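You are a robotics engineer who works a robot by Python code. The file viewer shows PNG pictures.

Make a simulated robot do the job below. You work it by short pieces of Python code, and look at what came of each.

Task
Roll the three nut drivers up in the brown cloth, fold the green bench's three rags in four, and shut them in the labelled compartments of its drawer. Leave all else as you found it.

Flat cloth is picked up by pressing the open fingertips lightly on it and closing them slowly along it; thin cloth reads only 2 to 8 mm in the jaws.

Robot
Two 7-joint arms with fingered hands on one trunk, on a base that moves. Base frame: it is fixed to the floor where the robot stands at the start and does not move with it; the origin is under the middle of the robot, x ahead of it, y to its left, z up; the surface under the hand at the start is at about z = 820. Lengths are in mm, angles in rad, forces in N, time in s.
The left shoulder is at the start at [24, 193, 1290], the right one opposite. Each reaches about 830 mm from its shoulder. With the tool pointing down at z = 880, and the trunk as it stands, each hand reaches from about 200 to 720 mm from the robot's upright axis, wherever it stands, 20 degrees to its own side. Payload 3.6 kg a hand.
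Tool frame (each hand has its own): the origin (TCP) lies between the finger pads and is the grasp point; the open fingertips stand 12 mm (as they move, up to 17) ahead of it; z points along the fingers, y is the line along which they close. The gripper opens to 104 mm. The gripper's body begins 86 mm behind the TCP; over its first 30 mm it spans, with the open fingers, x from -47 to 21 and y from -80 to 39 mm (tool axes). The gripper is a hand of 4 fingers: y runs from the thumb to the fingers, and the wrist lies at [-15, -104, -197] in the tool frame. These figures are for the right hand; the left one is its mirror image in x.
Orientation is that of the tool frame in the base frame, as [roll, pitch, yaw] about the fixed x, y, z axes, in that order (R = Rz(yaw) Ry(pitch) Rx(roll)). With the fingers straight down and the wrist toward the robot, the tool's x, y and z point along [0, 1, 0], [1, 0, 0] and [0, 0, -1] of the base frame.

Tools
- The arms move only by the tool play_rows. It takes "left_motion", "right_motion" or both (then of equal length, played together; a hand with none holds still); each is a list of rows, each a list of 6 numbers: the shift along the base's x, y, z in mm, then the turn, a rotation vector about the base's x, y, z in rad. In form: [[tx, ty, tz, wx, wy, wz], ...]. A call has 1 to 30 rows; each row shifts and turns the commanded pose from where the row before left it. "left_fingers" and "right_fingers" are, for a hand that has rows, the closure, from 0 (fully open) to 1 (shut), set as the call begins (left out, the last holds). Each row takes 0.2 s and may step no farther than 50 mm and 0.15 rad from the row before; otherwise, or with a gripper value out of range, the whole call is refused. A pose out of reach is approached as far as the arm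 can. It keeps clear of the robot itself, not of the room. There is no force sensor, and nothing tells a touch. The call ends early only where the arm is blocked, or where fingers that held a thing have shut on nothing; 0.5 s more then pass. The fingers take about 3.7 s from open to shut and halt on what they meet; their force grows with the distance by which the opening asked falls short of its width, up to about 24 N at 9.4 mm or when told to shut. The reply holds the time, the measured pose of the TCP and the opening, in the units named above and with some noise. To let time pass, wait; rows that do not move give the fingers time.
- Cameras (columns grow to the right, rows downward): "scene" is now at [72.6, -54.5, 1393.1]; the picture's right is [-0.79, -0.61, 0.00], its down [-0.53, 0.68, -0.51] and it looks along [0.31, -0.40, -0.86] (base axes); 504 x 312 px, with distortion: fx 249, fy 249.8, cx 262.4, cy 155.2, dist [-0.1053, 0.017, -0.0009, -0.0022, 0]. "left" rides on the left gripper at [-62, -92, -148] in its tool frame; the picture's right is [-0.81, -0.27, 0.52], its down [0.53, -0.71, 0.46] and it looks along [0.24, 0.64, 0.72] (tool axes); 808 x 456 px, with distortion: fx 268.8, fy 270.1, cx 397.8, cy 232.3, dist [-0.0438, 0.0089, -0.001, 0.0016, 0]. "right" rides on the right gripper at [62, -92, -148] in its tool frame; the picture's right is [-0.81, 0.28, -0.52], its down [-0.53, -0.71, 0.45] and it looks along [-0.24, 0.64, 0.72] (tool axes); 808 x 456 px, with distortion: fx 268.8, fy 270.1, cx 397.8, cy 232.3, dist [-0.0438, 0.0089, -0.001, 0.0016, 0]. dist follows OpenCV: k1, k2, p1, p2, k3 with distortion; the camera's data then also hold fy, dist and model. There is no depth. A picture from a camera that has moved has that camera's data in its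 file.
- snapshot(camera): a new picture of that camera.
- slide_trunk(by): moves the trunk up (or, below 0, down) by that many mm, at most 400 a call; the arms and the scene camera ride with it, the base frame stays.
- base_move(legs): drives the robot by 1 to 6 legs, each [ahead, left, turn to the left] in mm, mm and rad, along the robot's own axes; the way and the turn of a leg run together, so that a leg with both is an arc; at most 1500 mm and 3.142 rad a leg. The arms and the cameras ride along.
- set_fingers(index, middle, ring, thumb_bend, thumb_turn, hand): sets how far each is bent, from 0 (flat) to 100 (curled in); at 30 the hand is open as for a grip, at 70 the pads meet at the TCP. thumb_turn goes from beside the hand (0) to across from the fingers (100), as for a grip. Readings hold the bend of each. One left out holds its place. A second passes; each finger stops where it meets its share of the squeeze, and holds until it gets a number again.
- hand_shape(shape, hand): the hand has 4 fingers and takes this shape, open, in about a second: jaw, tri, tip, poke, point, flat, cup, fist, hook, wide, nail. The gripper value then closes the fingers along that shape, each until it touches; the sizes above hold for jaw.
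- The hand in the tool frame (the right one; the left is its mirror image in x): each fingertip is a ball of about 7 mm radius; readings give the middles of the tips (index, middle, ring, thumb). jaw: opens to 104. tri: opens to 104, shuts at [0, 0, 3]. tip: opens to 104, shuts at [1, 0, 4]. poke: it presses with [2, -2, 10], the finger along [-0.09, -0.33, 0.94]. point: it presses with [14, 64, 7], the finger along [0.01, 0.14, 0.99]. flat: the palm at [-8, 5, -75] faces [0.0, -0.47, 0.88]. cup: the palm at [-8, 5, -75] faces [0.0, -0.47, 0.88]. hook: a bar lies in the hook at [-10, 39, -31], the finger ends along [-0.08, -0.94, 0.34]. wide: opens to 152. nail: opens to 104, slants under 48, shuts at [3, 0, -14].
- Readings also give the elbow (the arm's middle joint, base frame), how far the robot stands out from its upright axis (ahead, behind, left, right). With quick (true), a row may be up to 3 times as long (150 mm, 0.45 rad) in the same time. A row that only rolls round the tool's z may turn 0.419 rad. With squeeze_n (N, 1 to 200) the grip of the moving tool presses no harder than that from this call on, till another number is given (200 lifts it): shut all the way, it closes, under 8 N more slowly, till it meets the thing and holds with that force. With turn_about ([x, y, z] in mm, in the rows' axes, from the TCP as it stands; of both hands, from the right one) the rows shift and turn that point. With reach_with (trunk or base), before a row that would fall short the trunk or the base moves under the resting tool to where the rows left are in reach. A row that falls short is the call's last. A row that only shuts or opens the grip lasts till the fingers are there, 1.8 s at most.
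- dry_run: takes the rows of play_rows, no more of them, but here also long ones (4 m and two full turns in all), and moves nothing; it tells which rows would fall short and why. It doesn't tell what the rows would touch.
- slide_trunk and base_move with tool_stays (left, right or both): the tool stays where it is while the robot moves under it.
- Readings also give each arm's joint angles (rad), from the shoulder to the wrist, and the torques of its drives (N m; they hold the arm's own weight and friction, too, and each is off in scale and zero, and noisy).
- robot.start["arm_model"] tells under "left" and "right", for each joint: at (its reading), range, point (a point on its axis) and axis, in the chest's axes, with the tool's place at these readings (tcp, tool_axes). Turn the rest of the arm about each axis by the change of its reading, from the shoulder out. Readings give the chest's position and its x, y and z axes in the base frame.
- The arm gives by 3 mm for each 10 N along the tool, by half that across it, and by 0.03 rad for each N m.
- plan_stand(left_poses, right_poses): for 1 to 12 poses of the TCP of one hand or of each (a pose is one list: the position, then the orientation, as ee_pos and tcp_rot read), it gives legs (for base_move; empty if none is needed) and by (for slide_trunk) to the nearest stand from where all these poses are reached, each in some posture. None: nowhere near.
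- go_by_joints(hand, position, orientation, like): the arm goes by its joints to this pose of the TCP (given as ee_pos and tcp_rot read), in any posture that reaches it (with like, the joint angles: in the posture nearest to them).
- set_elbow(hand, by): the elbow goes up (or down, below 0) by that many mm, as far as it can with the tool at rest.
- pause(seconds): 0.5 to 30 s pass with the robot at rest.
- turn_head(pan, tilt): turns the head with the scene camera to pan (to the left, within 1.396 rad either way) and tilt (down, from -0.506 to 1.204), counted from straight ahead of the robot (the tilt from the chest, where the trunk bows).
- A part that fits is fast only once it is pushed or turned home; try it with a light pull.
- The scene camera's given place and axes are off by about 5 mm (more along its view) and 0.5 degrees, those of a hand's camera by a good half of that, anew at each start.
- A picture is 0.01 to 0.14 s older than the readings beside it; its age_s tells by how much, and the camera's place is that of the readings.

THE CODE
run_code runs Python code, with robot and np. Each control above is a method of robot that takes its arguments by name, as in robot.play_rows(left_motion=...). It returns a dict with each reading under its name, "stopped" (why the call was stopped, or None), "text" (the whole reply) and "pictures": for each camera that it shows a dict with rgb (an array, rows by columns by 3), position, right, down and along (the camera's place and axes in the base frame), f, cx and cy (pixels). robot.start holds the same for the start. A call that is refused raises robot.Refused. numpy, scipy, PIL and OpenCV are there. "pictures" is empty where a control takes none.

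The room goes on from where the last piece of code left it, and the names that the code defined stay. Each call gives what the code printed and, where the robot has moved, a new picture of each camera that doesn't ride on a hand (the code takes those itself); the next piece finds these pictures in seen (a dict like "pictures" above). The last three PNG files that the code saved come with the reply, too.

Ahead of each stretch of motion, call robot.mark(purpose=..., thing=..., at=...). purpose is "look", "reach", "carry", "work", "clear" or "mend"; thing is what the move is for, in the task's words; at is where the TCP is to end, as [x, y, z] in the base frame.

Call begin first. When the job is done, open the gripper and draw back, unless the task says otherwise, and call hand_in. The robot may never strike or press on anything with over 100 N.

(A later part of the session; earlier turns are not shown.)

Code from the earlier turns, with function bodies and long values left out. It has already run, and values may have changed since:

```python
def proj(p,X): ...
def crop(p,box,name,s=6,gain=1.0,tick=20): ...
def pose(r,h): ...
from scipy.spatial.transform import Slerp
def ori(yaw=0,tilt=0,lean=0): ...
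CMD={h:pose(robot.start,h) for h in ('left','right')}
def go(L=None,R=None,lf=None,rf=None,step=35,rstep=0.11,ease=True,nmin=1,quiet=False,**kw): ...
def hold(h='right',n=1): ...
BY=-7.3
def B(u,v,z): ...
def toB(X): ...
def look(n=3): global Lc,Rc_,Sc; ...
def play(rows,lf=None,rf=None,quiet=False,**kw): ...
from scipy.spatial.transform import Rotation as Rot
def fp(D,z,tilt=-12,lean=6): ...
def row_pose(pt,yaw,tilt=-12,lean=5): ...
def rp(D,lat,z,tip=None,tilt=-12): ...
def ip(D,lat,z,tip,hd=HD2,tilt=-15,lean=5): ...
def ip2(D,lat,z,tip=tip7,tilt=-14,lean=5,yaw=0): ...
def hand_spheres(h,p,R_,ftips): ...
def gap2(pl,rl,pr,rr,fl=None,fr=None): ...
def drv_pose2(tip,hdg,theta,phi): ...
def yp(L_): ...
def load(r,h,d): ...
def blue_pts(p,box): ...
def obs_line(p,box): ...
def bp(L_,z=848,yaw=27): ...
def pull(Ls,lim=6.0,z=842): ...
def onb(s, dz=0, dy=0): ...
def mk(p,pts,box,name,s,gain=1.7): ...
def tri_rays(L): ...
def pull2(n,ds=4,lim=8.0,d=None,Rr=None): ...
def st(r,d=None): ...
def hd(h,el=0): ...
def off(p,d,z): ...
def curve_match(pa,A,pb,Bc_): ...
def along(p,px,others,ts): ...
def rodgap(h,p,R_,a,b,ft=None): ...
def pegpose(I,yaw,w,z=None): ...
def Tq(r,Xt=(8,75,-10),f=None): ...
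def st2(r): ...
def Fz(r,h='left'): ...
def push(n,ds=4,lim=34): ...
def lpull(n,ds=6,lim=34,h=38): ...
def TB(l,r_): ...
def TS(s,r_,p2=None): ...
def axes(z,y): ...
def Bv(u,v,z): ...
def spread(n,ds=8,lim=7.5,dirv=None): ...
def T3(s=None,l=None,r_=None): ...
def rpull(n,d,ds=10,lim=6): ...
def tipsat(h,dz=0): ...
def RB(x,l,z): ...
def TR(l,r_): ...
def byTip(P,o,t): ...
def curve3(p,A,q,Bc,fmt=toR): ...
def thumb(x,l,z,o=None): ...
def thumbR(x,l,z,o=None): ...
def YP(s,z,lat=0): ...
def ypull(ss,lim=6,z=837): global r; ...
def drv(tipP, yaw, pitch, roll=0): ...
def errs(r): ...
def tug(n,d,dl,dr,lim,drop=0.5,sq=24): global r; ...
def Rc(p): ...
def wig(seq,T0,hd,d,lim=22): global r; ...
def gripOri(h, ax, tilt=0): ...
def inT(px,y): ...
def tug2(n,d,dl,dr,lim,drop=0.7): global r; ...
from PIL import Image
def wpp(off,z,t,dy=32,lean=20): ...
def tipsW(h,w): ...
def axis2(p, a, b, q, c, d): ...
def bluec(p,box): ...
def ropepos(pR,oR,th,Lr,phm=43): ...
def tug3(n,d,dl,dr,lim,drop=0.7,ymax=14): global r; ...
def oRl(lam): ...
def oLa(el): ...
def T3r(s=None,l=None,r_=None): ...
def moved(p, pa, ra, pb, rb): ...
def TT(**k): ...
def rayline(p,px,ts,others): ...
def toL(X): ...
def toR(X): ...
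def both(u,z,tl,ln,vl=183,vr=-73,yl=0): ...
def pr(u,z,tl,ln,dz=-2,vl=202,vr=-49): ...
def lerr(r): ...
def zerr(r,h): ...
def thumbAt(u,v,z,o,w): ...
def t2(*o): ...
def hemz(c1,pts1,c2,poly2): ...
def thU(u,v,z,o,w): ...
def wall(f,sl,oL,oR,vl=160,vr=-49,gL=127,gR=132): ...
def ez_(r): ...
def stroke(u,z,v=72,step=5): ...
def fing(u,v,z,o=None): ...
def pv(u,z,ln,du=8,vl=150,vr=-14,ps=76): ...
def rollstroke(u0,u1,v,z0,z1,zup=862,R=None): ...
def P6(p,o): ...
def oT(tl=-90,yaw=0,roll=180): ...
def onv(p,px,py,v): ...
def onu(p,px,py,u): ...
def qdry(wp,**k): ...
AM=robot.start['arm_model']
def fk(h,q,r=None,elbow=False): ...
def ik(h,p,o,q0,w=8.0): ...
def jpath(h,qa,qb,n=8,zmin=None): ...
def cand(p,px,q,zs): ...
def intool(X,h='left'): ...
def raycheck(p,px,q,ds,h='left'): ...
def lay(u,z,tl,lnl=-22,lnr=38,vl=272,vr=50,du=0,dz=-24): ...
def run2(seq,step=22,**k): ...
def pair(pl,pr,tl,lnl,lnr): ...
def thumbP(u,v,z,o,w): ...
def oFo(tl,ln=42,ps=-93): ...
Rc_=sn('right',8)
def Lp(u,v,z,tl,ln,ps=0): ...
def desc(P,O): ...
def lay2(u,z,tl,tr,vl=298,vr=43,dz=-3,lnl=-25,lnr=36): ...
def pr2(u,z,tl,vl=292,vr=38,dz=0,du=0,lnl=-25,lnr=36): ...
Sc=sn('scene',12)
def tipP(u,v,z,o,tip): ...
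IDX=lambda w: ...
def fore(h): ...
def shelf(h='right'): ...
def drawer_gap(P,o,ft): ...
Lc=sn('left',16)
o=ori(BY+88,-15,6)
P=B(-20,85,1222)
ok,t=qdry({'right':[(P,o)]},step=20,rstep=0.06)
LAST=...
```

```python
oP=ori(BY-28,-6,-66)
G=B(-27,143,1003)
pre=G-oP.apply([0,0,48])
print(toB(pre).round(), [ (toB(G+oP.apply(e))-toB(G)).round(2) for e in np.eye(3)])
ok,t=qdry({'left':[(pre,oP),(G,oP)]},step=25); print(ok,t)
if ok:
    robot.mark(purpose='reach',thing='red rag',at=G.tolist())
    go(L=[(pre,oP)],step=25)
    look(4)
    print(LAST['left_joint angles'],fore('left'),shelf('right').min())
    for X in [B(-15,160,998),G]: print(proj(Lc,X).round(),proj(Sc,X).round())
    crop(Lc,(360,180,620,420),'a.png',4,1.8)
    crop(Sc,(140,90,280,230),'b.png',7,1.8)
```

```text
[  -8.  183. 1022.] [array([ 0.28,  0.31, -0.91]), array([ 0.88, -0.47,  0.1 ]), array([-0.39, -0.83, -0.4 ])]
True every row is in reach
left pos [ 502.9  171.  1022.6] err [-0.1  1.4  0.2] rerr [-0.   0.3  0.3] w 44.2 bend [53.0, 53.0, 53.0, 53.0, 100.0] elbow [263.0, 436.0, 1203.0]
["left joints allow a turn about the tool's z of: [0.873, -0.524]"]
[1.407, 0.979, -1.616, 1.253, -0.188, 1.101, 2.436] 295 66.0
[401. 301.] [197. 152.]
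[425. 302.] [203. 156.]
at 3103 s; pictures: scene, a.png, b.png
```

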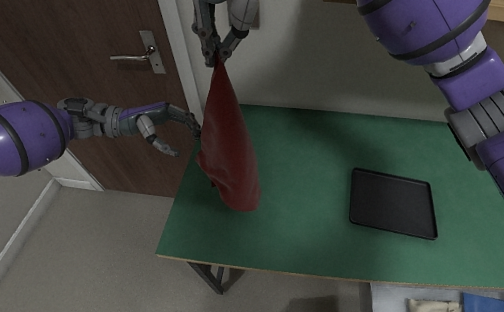

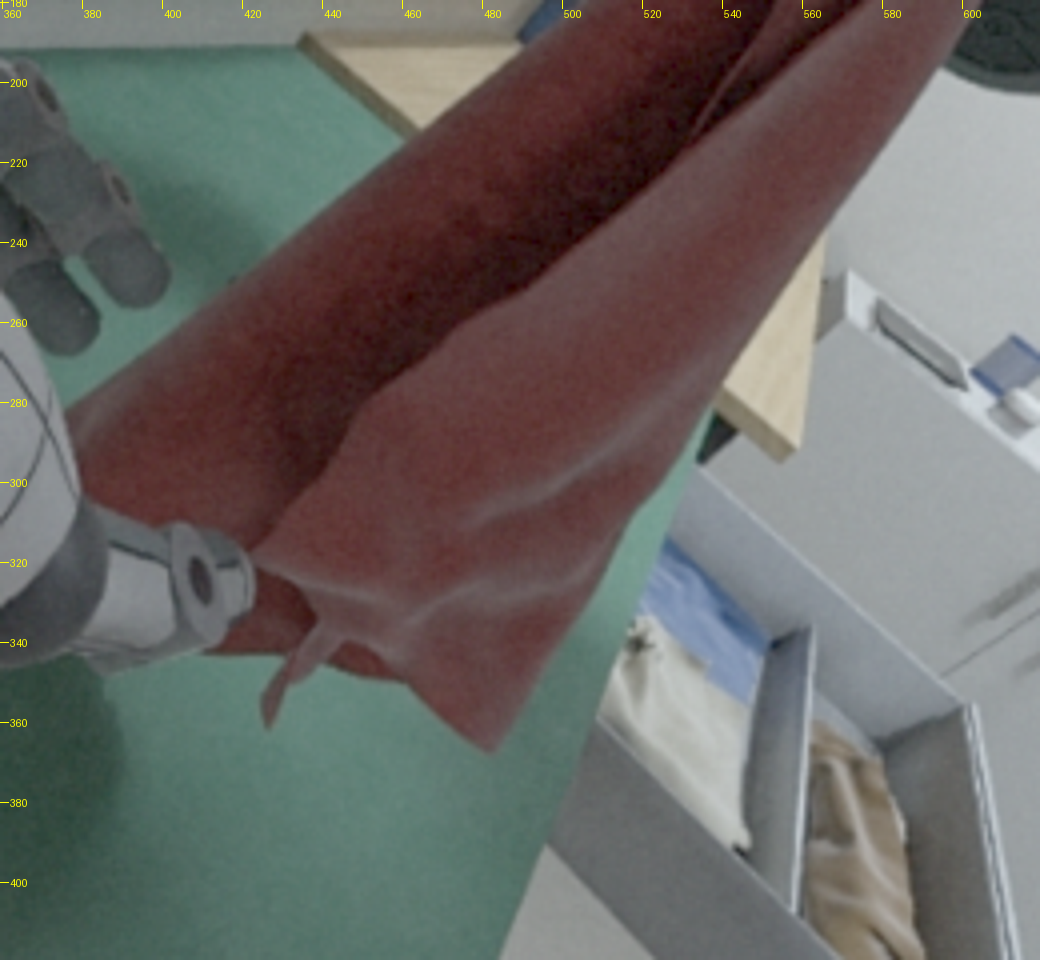

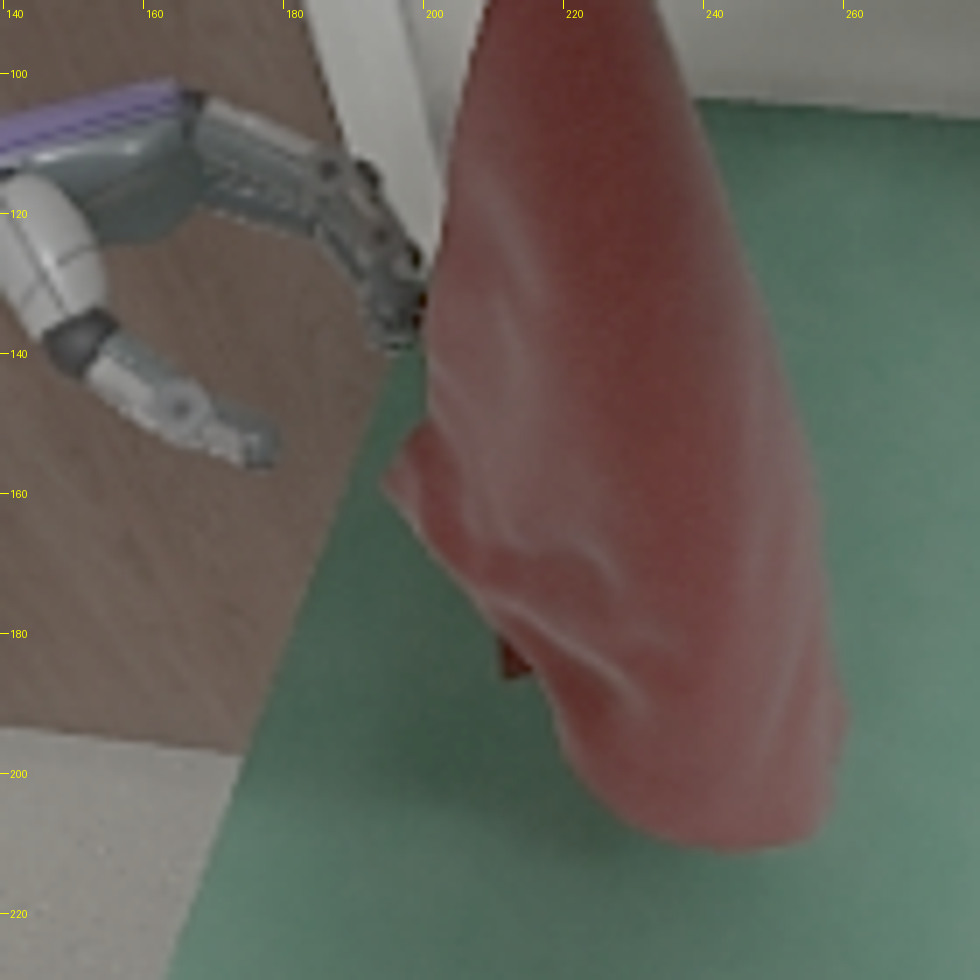

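```python
look(4)
crop(Lc,(380,240,520,380),'a.png',7,1.8)
crop(Sc,(160,110,260,210),'b.png',9,1.8)
print(t2((Lc,(422,318)),(Sc,(194,159))))
for px in [(422,318),(437,300),(450,280),(475,260),(436,328),(440,334),(457,345),(482,366)]:
    print(px,[ (int(v),onv(Lc,*px,v).round()[[0,2]].tolist(),proj(Sc,B(*onv(Lc,*px,v))).round().tolist()) for v in (160,145,130,110)])
```

```text
(array([ -36.,  159., 1002.]), array([0.1, 0.1]))
(422, 318) [(160, [-36.0, 1003.0], [193.0, 159.0]), (145, [-34.0, 991.0], [202.0, 162.0]), (130, [-33.0, 980.0], [210.0, 166.0]), (110, [-31.0, 965.0], [220.0, 170.0])]
(437, 300) [(160, [-35.0, 1024.0], [191.0, 152.0]), (145, [-33.0, 1014.0], [200.0, 155.0]), (130, [-32.0, 1004.0], [208.0, 158.0]), (110, [-30.0, 992.0], [219.0, 162.0])]
(450, 280) [(160, [-32.0, 1043.0], [189.0, 145.0]), (145, [-31.0, 1035.0], [198.0, 147.0]), (130, [-29.0, 1027.0], [206.0, 150.0]), (110, [-27.0, 1017.0], [217.0, 154.0])]
(475, 260) [(160, [-36.0, 1066.0], [186.0, 138.0]), (145, [-34.0, 1060.0], [194.0, 140.0]), (130, [-33.0, 1055.0], [203.0, 142.0]), (110, [-31.0, 1047.0], [214.0, 145.0])]
(436, 328) [(160, [-48.0, 1006.0], [191.0, 163.0]), (145, [-48.0, 995.0], [200.0, 167.0]), (130, [-47.0, 984.0], [208.0, 170.0]), (110, [-47.0, 969.0], [218.0, 175.0])]
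(440, 334) [(160, [-53.0, 1005.0], [191.0, 165.0]), (145, [-53.0, 994.0], [199.0, 169.0]), (130, [-53.0, 983.0], [207.0, 173.0]), (110, [-53.0, 968.0], [218.0, 178.0])]
(457, 345) [(160, [-66.0, 1010.0], [188.0, 169.0]), (145, [-68.0, 999.0], [196.0, 174.0]), (130, [-69.0, 988.0], [204.0, 178.0]), (110, [-71.0, 974.0], [215.0, 184.0])]
(482, 366) [(160, [-87.0, 1013.0], [184.0, 177.0]), (145, [-90.0, 1003.0], [192.0, 182.0]), (130, [-93.0, 992.0], [201.0, 187.0]), (110, [-97.0, 978.0], [211.0, 194.0])]
at 3103 s; pictures: a.png, b.png
```

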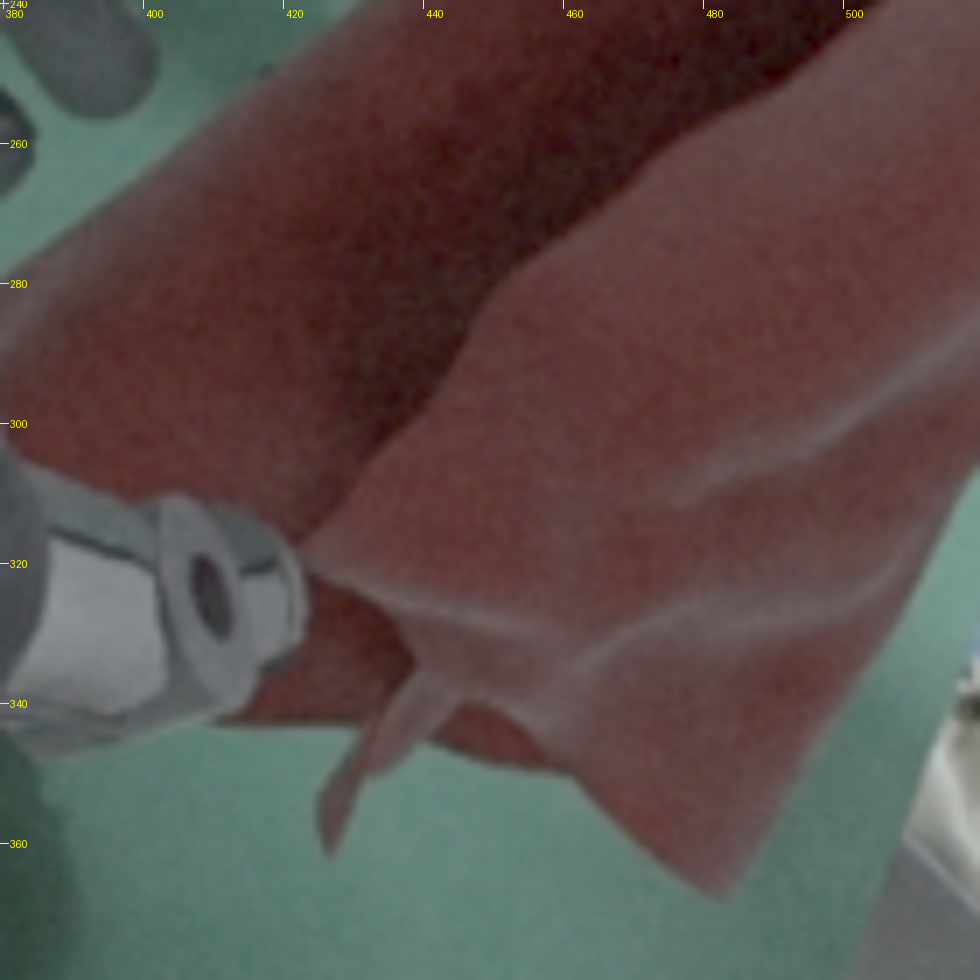

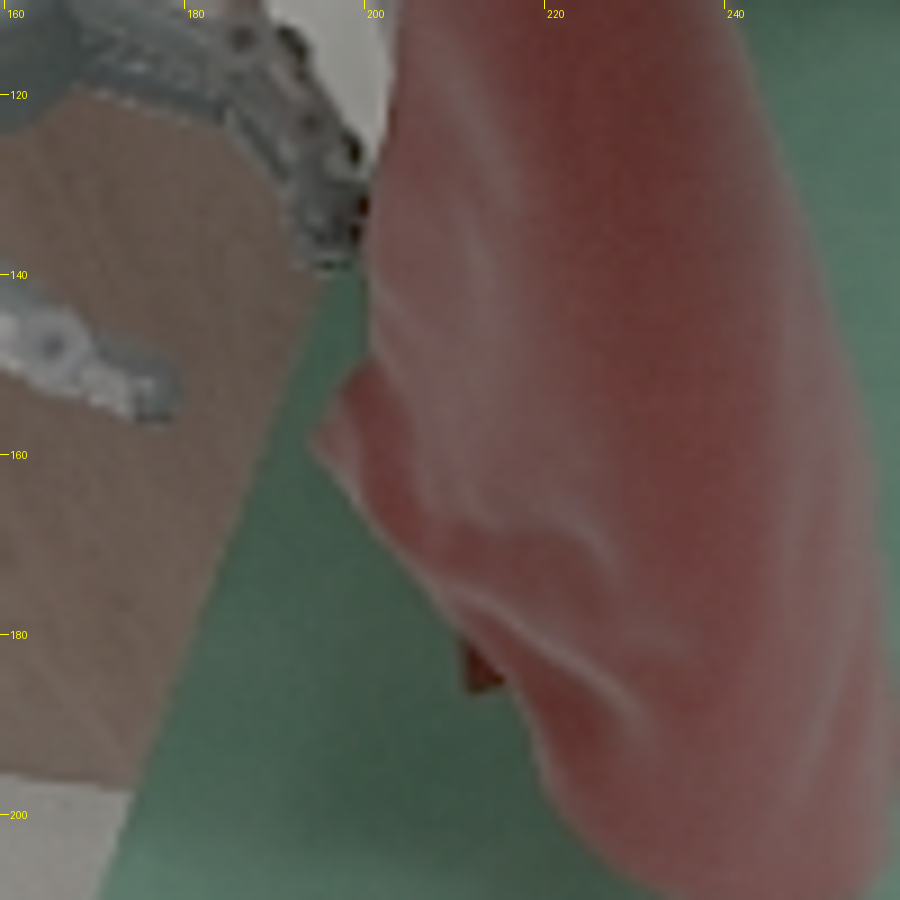

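```python
G=B(-42,141,1008)
wp=[(B(-26,168,1020),oP),(G,oP)]
ok,t=qdry({'left':wp},step=14); print(ok,t)
if ok:
    robot.mark(purpose='reach',thing='red rag',at=G.tolist())
    go(L=wp,step=14)
    look(4)
    crop(Lc,(340,200,520,380),'a.png',6,1.8)
    crop(Sc,(160,110,260,210),'b.png',9,1.8)
```

```text
True every row is in reach
left pos [ 464.3  133.7 1008.6] err [0.1 1.1 0.6] rerr [-0.1  0.3  0.3] w 44.2 bend [53.0, 53.0, 53.0, 53.0, 100.0] elbow [244.0, 448.0, 1199.0]
["left joints allow a turn about the tool's z of: [1.222, -0.524]"]
at 3104 s; pictures: scene, a.png, b.png
```

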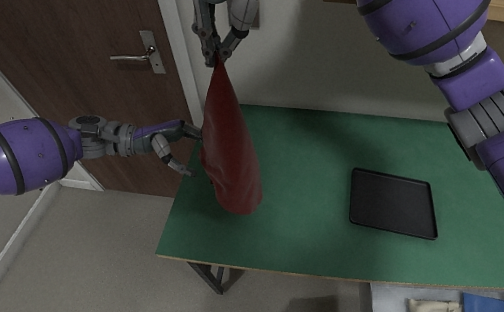

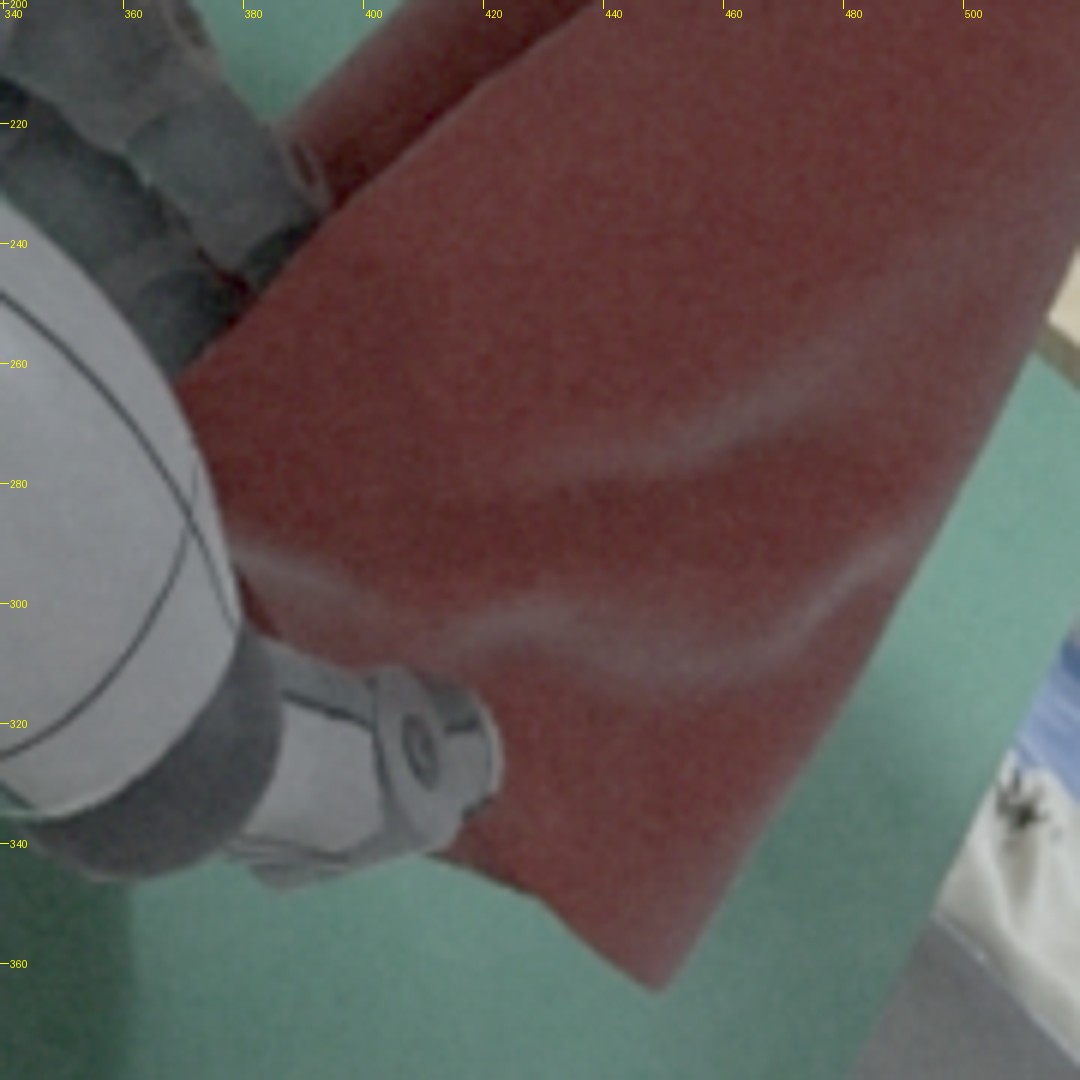

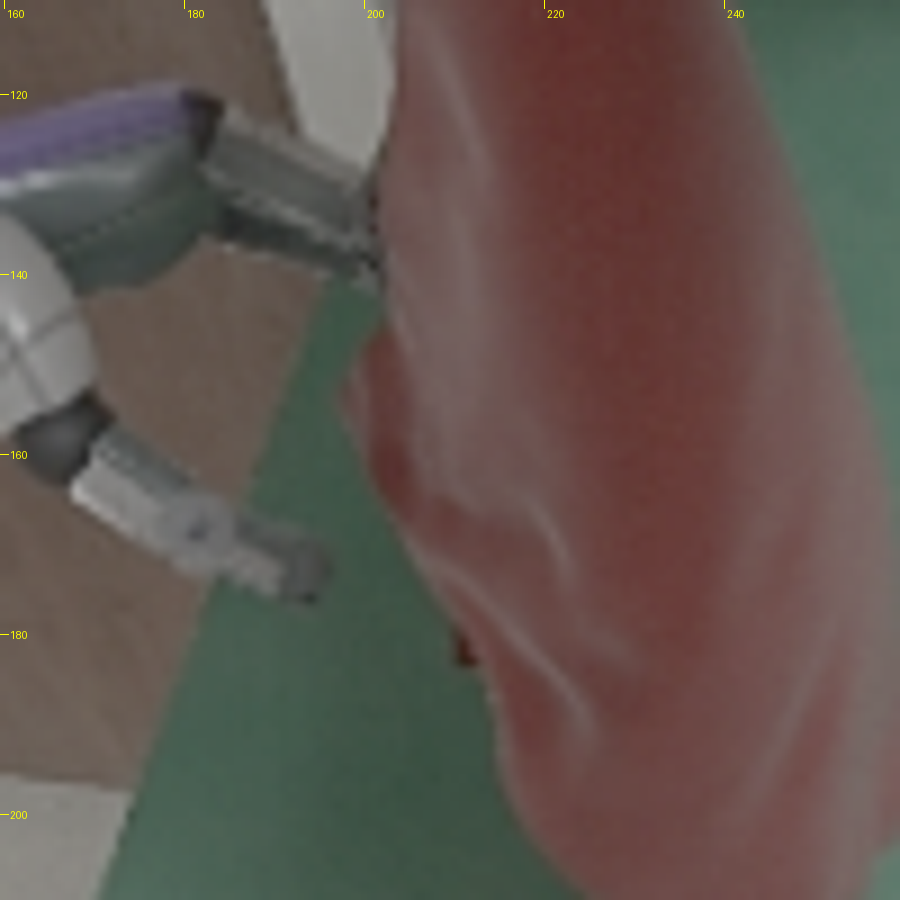

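```python
r=robot.pause(seconds=2.0); LAST=r
look(4)
crop(Lc,(340,200,520,380),'a.png',6,1.8)
crop(Sc,(160,110,260,210),'b.png',9,1.8)
p,o=pose(LAST,'left')
print(proj(Lc,p+o.apply([0,0,3])).round(),proj(Sc,p+o.apply([0,0,3])).round())
```

```text
[396. 285.] [201. 161.]
at 3106 s; pictures: scene, a.png, b.png
```

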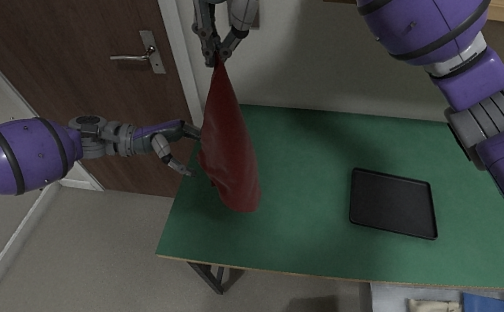

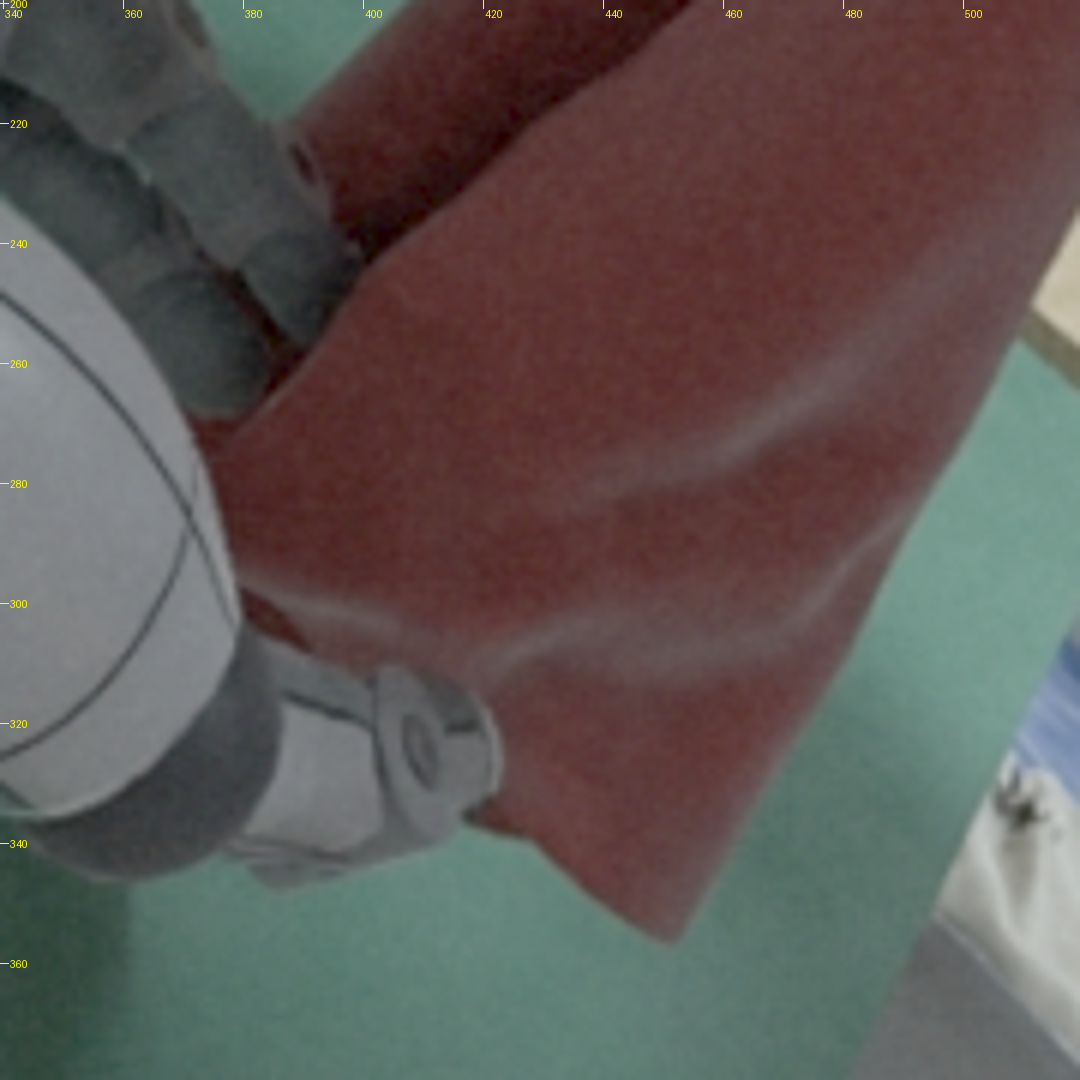

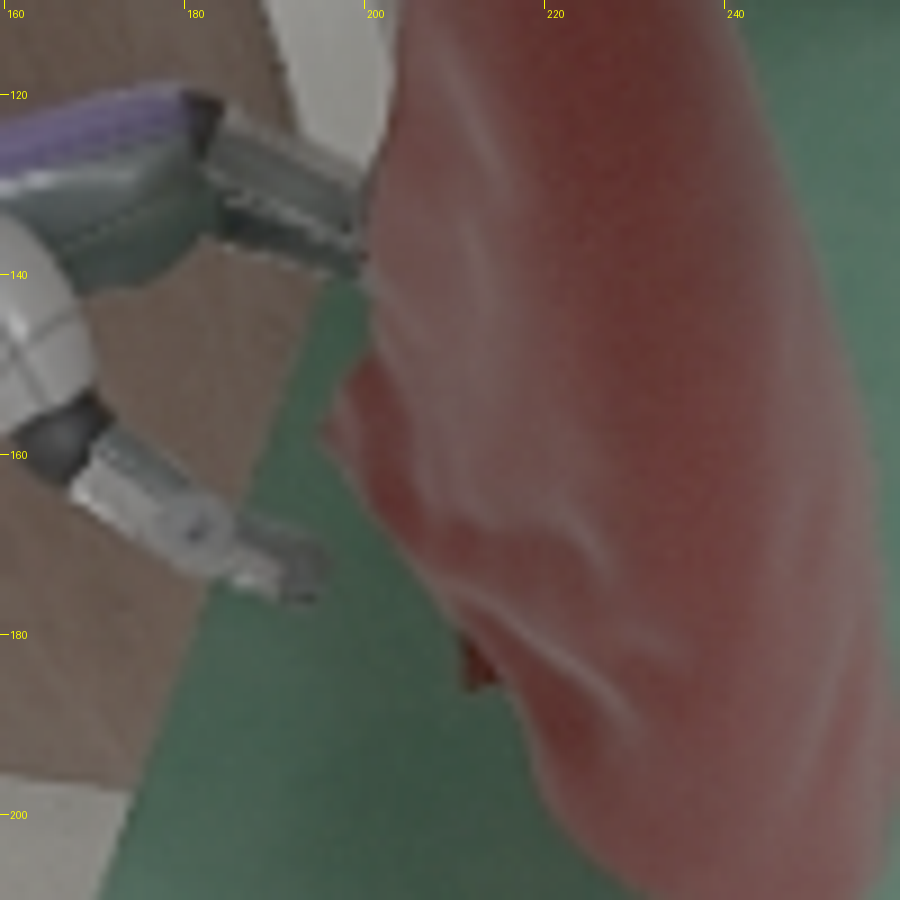

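```python
robot.mark(purpose='reach',thing='red rag',at=G.tolist())
play(hold('left',10),lf=1,squeeze_n=20)
look(4)
crop(Lc,(340,200,520,380),'a.png',6,1.8)
crop(Sc,(160,110,260,210),'b.png',9,1.8)
print(np.linalg.norm(pose(LAST,'left')[0]-pose(LAST,'right')[0]), LAST['left_fingertips'])
```

```text
left pos [ 464.3  133.7 1008.6] err [0.1 1.1 0.6] rerr [-0.1  0.2  0.3] w 0.0 bend [66.0, 71.0, 72.0, 70.0, 100.0] elbow [245.0, 448.0, 1199.0]
["left joints allow a turn about the tool's z of: [1.222, -0.524]"]
222.47188586425918 [[-7.0, 6.3, 5.2], [10.6, 1.4, 5.1], [28.1, 0.3, 1.2], [-0.1, -3.6, 4.0]]
at 3111 s; pictures: scene, a.png, b.png
```

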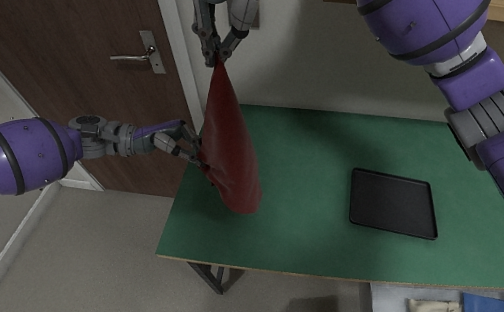

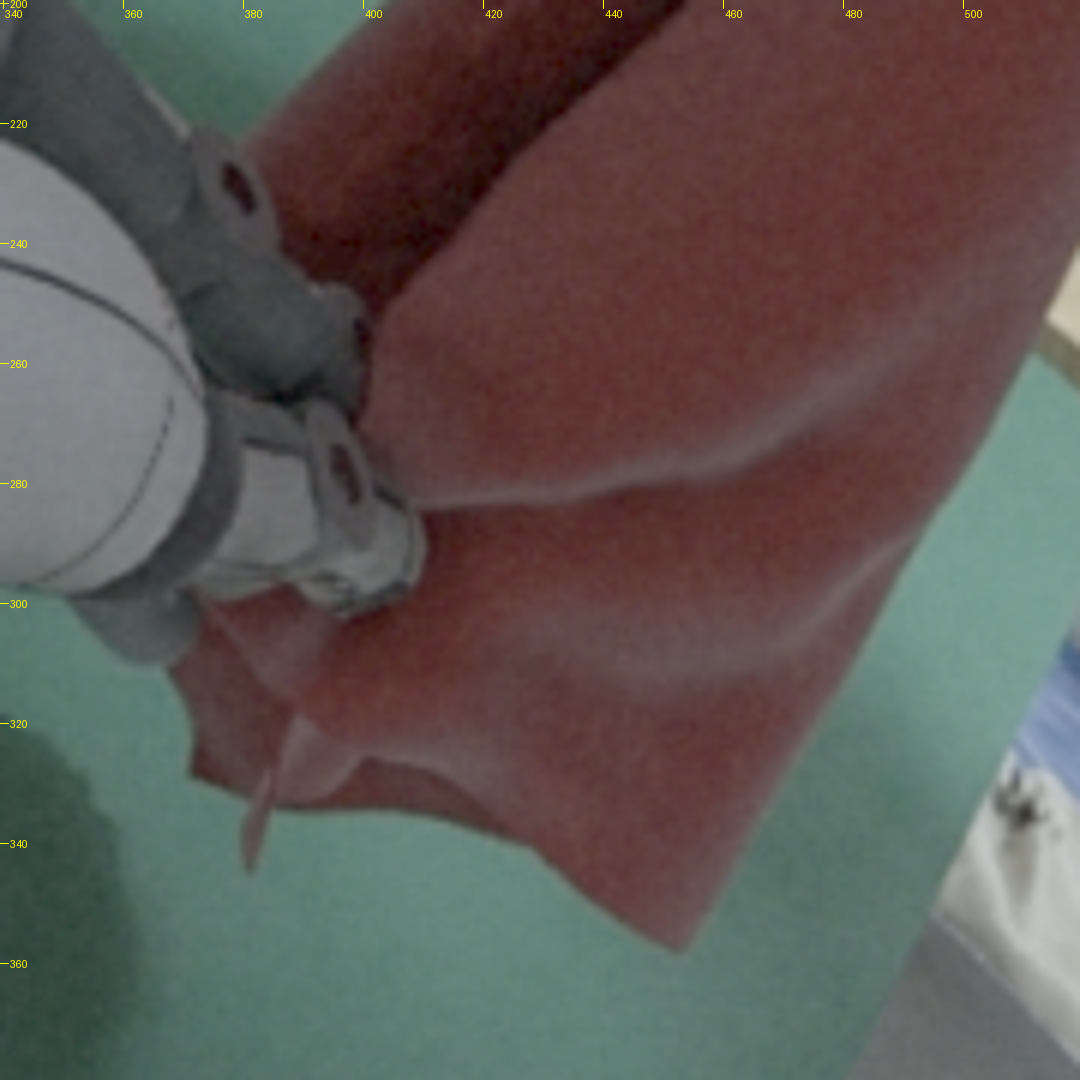

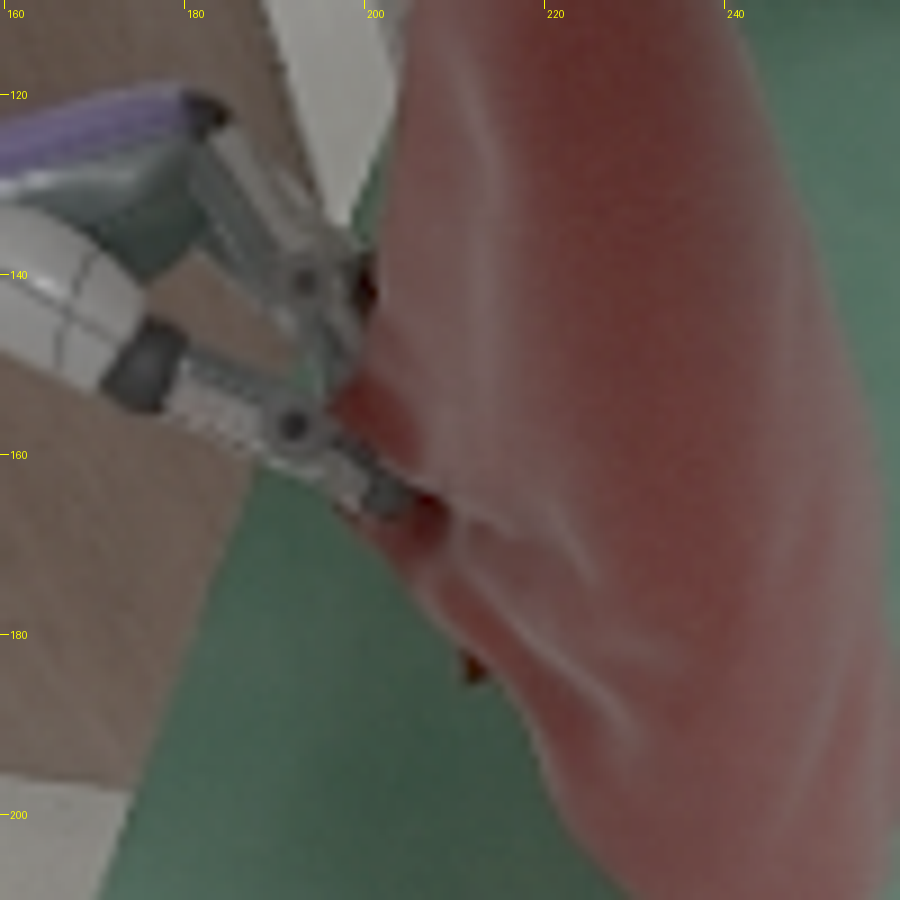

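```python
qa=np.array(LAST['left_joint angles']); print(qa, LAST['right_joint angles'])
PL=B(-25,262,1125); OL=ori(BY,-25,-25)
qb,e=ik('left',PL,OL,[0.16,1.12,0.24,2.19,1.29,-0.78,0.4]); print(qb.round(2),e)
W=jpath('left',qa,qb,8)
for P,O in W: print(desc(P,O))
qr=np.array(LAST['right_joint angles'])
PR=B(-25,53,1122); OR=ori(BY,-12,34)
qrb,e=ik('right',PR,OR,qr); print(qrb.round(2),e)
for P,O in jpath('right',qr,qrb,8): print(desc(P,O))
print(np.array(AM['left']['range']).round(2))
```

```text
[ 1.349  1.04  -1.621  1.489 -0.194  0.916  2.405] [1.492, 0.354, -0.787, 1.744, 1.587, -1.375, -0.136]
[ 0.11  1.09  0.27  2.23  1.25 -0.78  0.42] 0.07772927171444824
(array([ -42.,  142., 1009.]), array([-28.,  -6., -66.]))
(array([   7.,  125., 1052.]), array([-16., -21., -67.]))
(array([  47.,  134., 1091.]), array([ -2., -30., -68.]))
(array([  74.,  160., 1119.]), array([ 11., -34., -68.]))
(array([  85.,  193., 1134.]), array([ 19., -35., -64.]))
(array([  79.,  224., 1138.]), array([ 21., -34., -57.]))
(array([  58.,  247., 1135.]), array([ 19., -32., -47.]))
(array([  23.,  259., 1130.]), array([ 11., -29., -36.]))
(array([ -25.,  262., 1125.]), array([ -0., -25., -25.]))
[ 0.77  0.18 -0.67  2.4   0.13 -1.7   1.16] 1.17270699526641
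(array([ -22.,   86., 1223.]), array([ 88., -15.,   6.]))
(array([ -23.,   87., 1190.]), array([ 80., -12.,   7.]))
(array([ -25.,   89., 1163.]), array([ 71., -10.,   8.]))
(array([ -26.,   90., 1143.]), array([61., -9., 10.]))
(array([ -27.,   89., 1129.]), array([ 51., -10.,  12.]))
(array([ -27.,   86., 1120.]), array([ 40., -11.,  15.]))
(array([ -27.,   80., 1117.]), array([ 27., -12.,  20.]))
(array([ -26.,   69., 1118.]), array([ 14., -13.,  26.]))
(array([ -25.,   53., 1122.]), array([  0., -12.,  34.]))
[[-1.15  2.97]
 [-0.4   2.57]
 [-2.57  2.57]
 [ 0.03  2.51]
 [-2.86  2.86]
 [-2.01  2.01]
 [-3.    3.  ]]
at 3111 s; pictures: none, as the robot has not moved
```

```python
qrb,e=ik('right',PR,OR,[0.3,1.0,0.1,2.3,1.3,-0.9,0.3]); print(qrb.round(2),e)
WR=jpath('right',qr,qrb,8)
def shelfd(P,O,El):
    Wr=P+O.apply([-15,-104,-197]); d=[]
    for f in np.linspace(0,1,11):
        X=toB(Wr*(1-f)+El*f); d.append(np.linalg.norm(X-np.array([max(X[0],45),min(X[1],-50),np.clip(X[2],1282,1310)])))
    return round(min(d))
for f,(P,O),(Pl,Ol) in zip(np.linspace(0,1,9),WR,W):
    _,_,El=fk('right',qr+(qrb-qr)*f,elbow=True)
    print(desc(P,O),'dist',round(np.linalg.norm(P-Pl)),'gap',gap2(Pl,Ol,P,O),'shelf',shelfd(P,O,El))
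```

```text
[ 0.69  0.09 -0.6   2.4   0.08 -1.71  1.03] 1.3428138199355182
(array([ -22.,   86., 1223.]), array([ 88., -15.,   6.])) dist 222 gap (np.float64(180.5), 15, 5) shelf 66
(array([ -25.,   90., 1190.]), array([ 81., -12.,   7.])) dist 146 gap (np.float64(109.6), 1, 10) shelf 69
(array([ -27.,   95., 1164.]), array([ 73., -11.,   8.])) dist 111 gap (np.float64(73.8), 0, 10) shelf 78
(array([ -29.,   97., 1145.]), array([ 63., -11.,   9.])) dist 123 gap (np.float64(86.7), 0, 11) shelf 96
(array([ -30.,   98., 1131.]), array([ 53., -12.,  11.])) dist 149 gap (np.float64(110.4), 30, 1) shelf 117
(array([ -30.,   95., 1124.]), array([ 41., -13.,  15.])) dist 170 gap (np.float64(132.2), 30, 1) shelf 139
(array([ -29.,   88., 1120.]), array([ 29., -14.,  20.])) dist 182 gap (np.float64(152.9), 32, 1) shelf 161
(array([ -27.,   74., 1120.]), array([ 15., -14.,  27.])) dist 192 gap (np.float64(165.5), 0, 0) shelf 183
(array([ -25.,   53., 1122.]), array([  0., -12.,  34.])) dist 210 gap (np.float64(180.2), 0, 0) shelf 205
at 3111 s; pictures: none, as the robot has not moved
```

```python
for u,z,tr in [(-25,1120,-12),(0,1100,-18),(10,1100,-15),(10,1100,-10),(20,1100,-12)]:
    for vr in (53,60):
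        for seed in ([0.3,1.0,0.1,2.3,1.3,-0.9,0.3],[0.78,0.82,-0.09,2.13,1.4,-0.97,0.33],qr):
            q,e=ik('right',B(u,vr,z),ori(BY,tr,34),seed,w=2.0); print(u,z,tr,vr,q.round(2),round(e,1))
```

```text
-25 1120 -12 53 [ 0.68  0.08 -0.61  2.4   0.07 -1.71  1.03] 0.1
-25 1120 -12 53 [ 0.75  0.17 -0.67  2.4   0.11 -1.7   1.14] 0.1
-25 1120 -12 53 [ 0.76  0.18 -0.67  2.4   0.12 -1.7   1.15] 0.1
-25 1120 -12 60 [ 0.69  0.07 -0.62  2.38  0.05 -1.71  1.03] 0.1
-25 1120 -12 60 [ 0.75  0.15 -0.68  2.38  0.1  -1.7   1.14] 0.1
-25 1120 -12 60 [ 0.77  0.17 -0.7   2.38  0.11 -1.7   1.17] 0.1
0 1100 -18 53 [ 0.56  0.06 -0.56  2.34 -0.02 -1.48  0.89] 0.1
0 1100 -18 53 [ 0.61  0.14 -0.62  2.34  0.   -1.48  0.99] 0.1
0 1100 -18 53 [ 0.61  0.14 -0.62  2.34  0.   -1.48  0.99] 0.1
0 1100 -18 60 [ 0.56  0.04 -0.57  2.32 -0.04 -1.48  0.89] 0.1
0 1100 -18 60 [ 0.62  0.12 -0.63  2.32 -0.01 -1.48  0.99] 0.1
0 1100 -18 60 [ 0.62  0.13 -0.64  2.32 -0.01 -1.48  1.01] 0.1
10 1100 -15 53 [ 0.62  0.08 -0.55  2.29  0.05 -1.52  0.94] 0.1
10 1100 -15 53 [ 0.68  0.16 -0.61  2.29  0.08 -1.51  1.04] 0.1
10 1100 -15 53 [ 0.68  0.16 -0.61  2.29  0.08 -1.51  1.04] 0.1
10 1100 -15 60 [ 0.63  0.07 -0.57  2.28  0.03 -1.52  0.94] 0.1
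10 1100 -15 60 [ 0.68  0.15 -0.62  2.28  0.06 -1.51  1.04] 0.1
10 1100 -15 60 [ 0.69  0.15 -0.63  2.28  0.07 -1.51  1.05] 0.1
10 1100 -10 53 [ 0.7   0.11 -0.56  2.27  0.14 -1.6   1.01] 0.1
10 1100 -10 53 [ 0.75  0.19 -0.62  2.27  0.18 -1.59  1.11] 0.1
10 1100 -10 53 [ 0.75  0.19 -0.62  2.27  0.18 -1.58  1.12] 0.1
10 1100 -10 60 [ 0.7   0.09 -0.57  2.25  0.12 -1.6   1.02] 0.1
10 1100 -10 60 [ 0.76  0.17 -0.63  2.25  0.16 -1.59  1.12] 0.1
10 1100 -10 60 [ 0.76  0.18 -0.64  2.25  0.17 -1.58  1.13] 0.1
20 1100 -12 53 [ 0.69  0.11 -0.54  2.25  0.12 -1.55  0.98] 0.1
20 1100 -12 53 [ 0.74  0.18 -0.6   2.25  0.16 -1.54  1.08] 0.1
20 1100 -12 53 [ 0.74  0.18 -0.6   2.25  0.16 -1.54  1.08] 0.1
20 1100 -12 60 [ 0.69  0.09 -0.56  2.23  0.1  -1.55  0.98] 0.1
20 1100 -12 60 [ 0.74  0.16 -0.62  2.23  0.14 -1.54  1.08] 0.1
20 1100 -12 60 [ 0.75  0.17 -0.62  2.23  0.15 -1.54  1.09] 0.1
at 3111 s; pictures: none, as the robot has not moved
```

```python
PL=B(8,262,1112); OL=ori(BY,-25,-25)
qb,e=ik('left',PL,OL,[0.16,1.12,0.24,2.19,1.29,-0.78,0.4]); print(qb.round(2),e)
W=jpath('left',qa,qb,8)[1:]; W[-1]=(PL,OL)
WR=[(B(u,v,z),ori(BY+ps,tl,ln)) for u,v,z,ps,tl,ln in [(-34,80,1214,78,-14,8),(-34,68,1196,66,-13,10),(-26,60,1176,54,-13,13),(-12,56,1156,42,-13,17),(0,55,1139,31,-13,21),(6,55,1126,20,-14,26),(8,54,1116,10,-14,30),(8,53,1109,0,-15,34)]]
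q=qr.copy()
for (P,O),(Pl,Ol) in zip(WR,W):
    q,e=ik('right',P,O,q); _,_,El=fk('right',q,elbow=True)
    print(desc(Pl,Ol),desc(P,O),round(e,1),'dist',round(np.linalg.norm(P-Pl)),'gap',gap2(Pl,Ol,P,O)[0],'shelf',shelfd(P,O,El))
ok,t=qdry({'left':W,'right':WR},step=24); print(ok,t)
```

```text
[ 0.31  1.05  0.06  2.12  1.21 -0.78  0.39] 0.1811115570170202
(array([  10.,  127., 1049.]), array([-16., -21., -66.])) (array([ -34.,   80., 1214.]), array([ 78., -14.,   8.])) 0.2 dist 177 gap 140.2 shelf 86
(array([  53.,  135., 1086.]), array([ -3., -30., -66.])) (array([ -34.,   68., 1196.]), array([ 66., -13.,  10.])) 0.2 dist 155 gap 121.2 shelf 103
(array([  84.,  159., 1112.]), array([  8., -35., -65.])) (array([ -26.,   60., 1176.]), array([ 54., -13.,  13.])) 0.2 dist 161 gap 132.9 shelf 111
(array([  99.,  190., 1126.]), array([ 16., -36., -61.])) (array([ -12.,   56., 1156.]), array([ 42., -13.,  17.])) 0.2 dist 176 gap 150.6 shelf 115
(array([  98.,  219., 1128.]), array([ 19., -35., -54.])) (array([  -0.,   55., 1139.]), array([ 31., -13.,  21.])) 0.2 dist 192 gap 165.1 shelf 123
(array([  82.,  242., 1124.]), array([ 17., -33., -45.])) (array([   6.,   55., 1126.]), array([ 20., -14.,  26.])) 0.2 dist 202 gap 176.7 shelf 139
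(array([  51.,  256., 1117.]), array([ 10., -29., -35.])) (array([   8.,   54., 1116.]), array([ 10., -14.,  30.])) 0.2 dist 206 gap 179.4 shelf 159
(array([   8.,  262., 1112.]), array([ -0., -25., -25.])) (array([   8.,   53., 1109.]), array([  0., -15.,  34.])) 0.2 dist 209 gap 179.8 shelf 185
True every row is in reach
at 3111 s; pictures: scene
```

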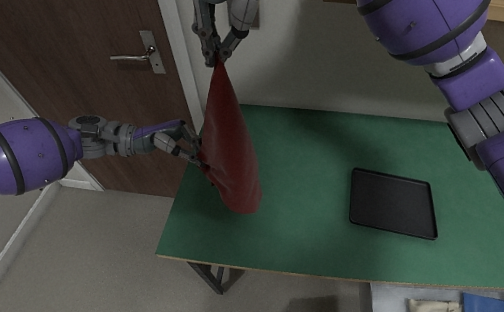

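```python
robot.mark(purpose='carry',thing='red rag',at=PL.tolist())
go(L=W,R=WR,step=24)
print(LAST['left_joint angles'],LAST['right_joint angles'])
r=robot.pause(seconds=1.5); LAST=r
look(4)
Image.fromarray(Lc['rgb']).resize((1616,912),Image.BICUBIC).save('l.png')
Image.fromarray(Sc['rgb']).resize((1512,936),Image.BICUBIC).save('s.png')
Image.fromarray(Rc_['rgb']).resize((1616,912),Image.BICUBIC).save('r.png')
```

```text
left pos [ 528.8  247.6 1112.2] err [-0.3  1.3  0.2] rerr [-0.1 -0.2  0.2] w 0.0 bend [67.0, 71.0, 72.0, 70.0, 100.0] elbow [124.0, 504.0, 1269.0]
right pos [ 500.5   39.8 1110.7] err [-2.1  0.8  1.7] rerr [-0.2 -0.1 -0.2] w 0.0 bend [70.0, 71.0, 72.0, 70.0, 100.0] elbow [295.0, -305.0, 1083.0]
["left joints allow a turn about the tool's z of: [0.0, 0.0]", "right joints allow a turn about the tool's z of: [0.524, -1.222]"]
[1.269, 1.518, -1.213, 2.126, 1.089, -0.281, 0.819] [1.0, 0.449, -0.927, 2.314, 0.216, -1.497, 1.478]
at 3117 s; pictures: scene, l.png, s.png, r.png
```

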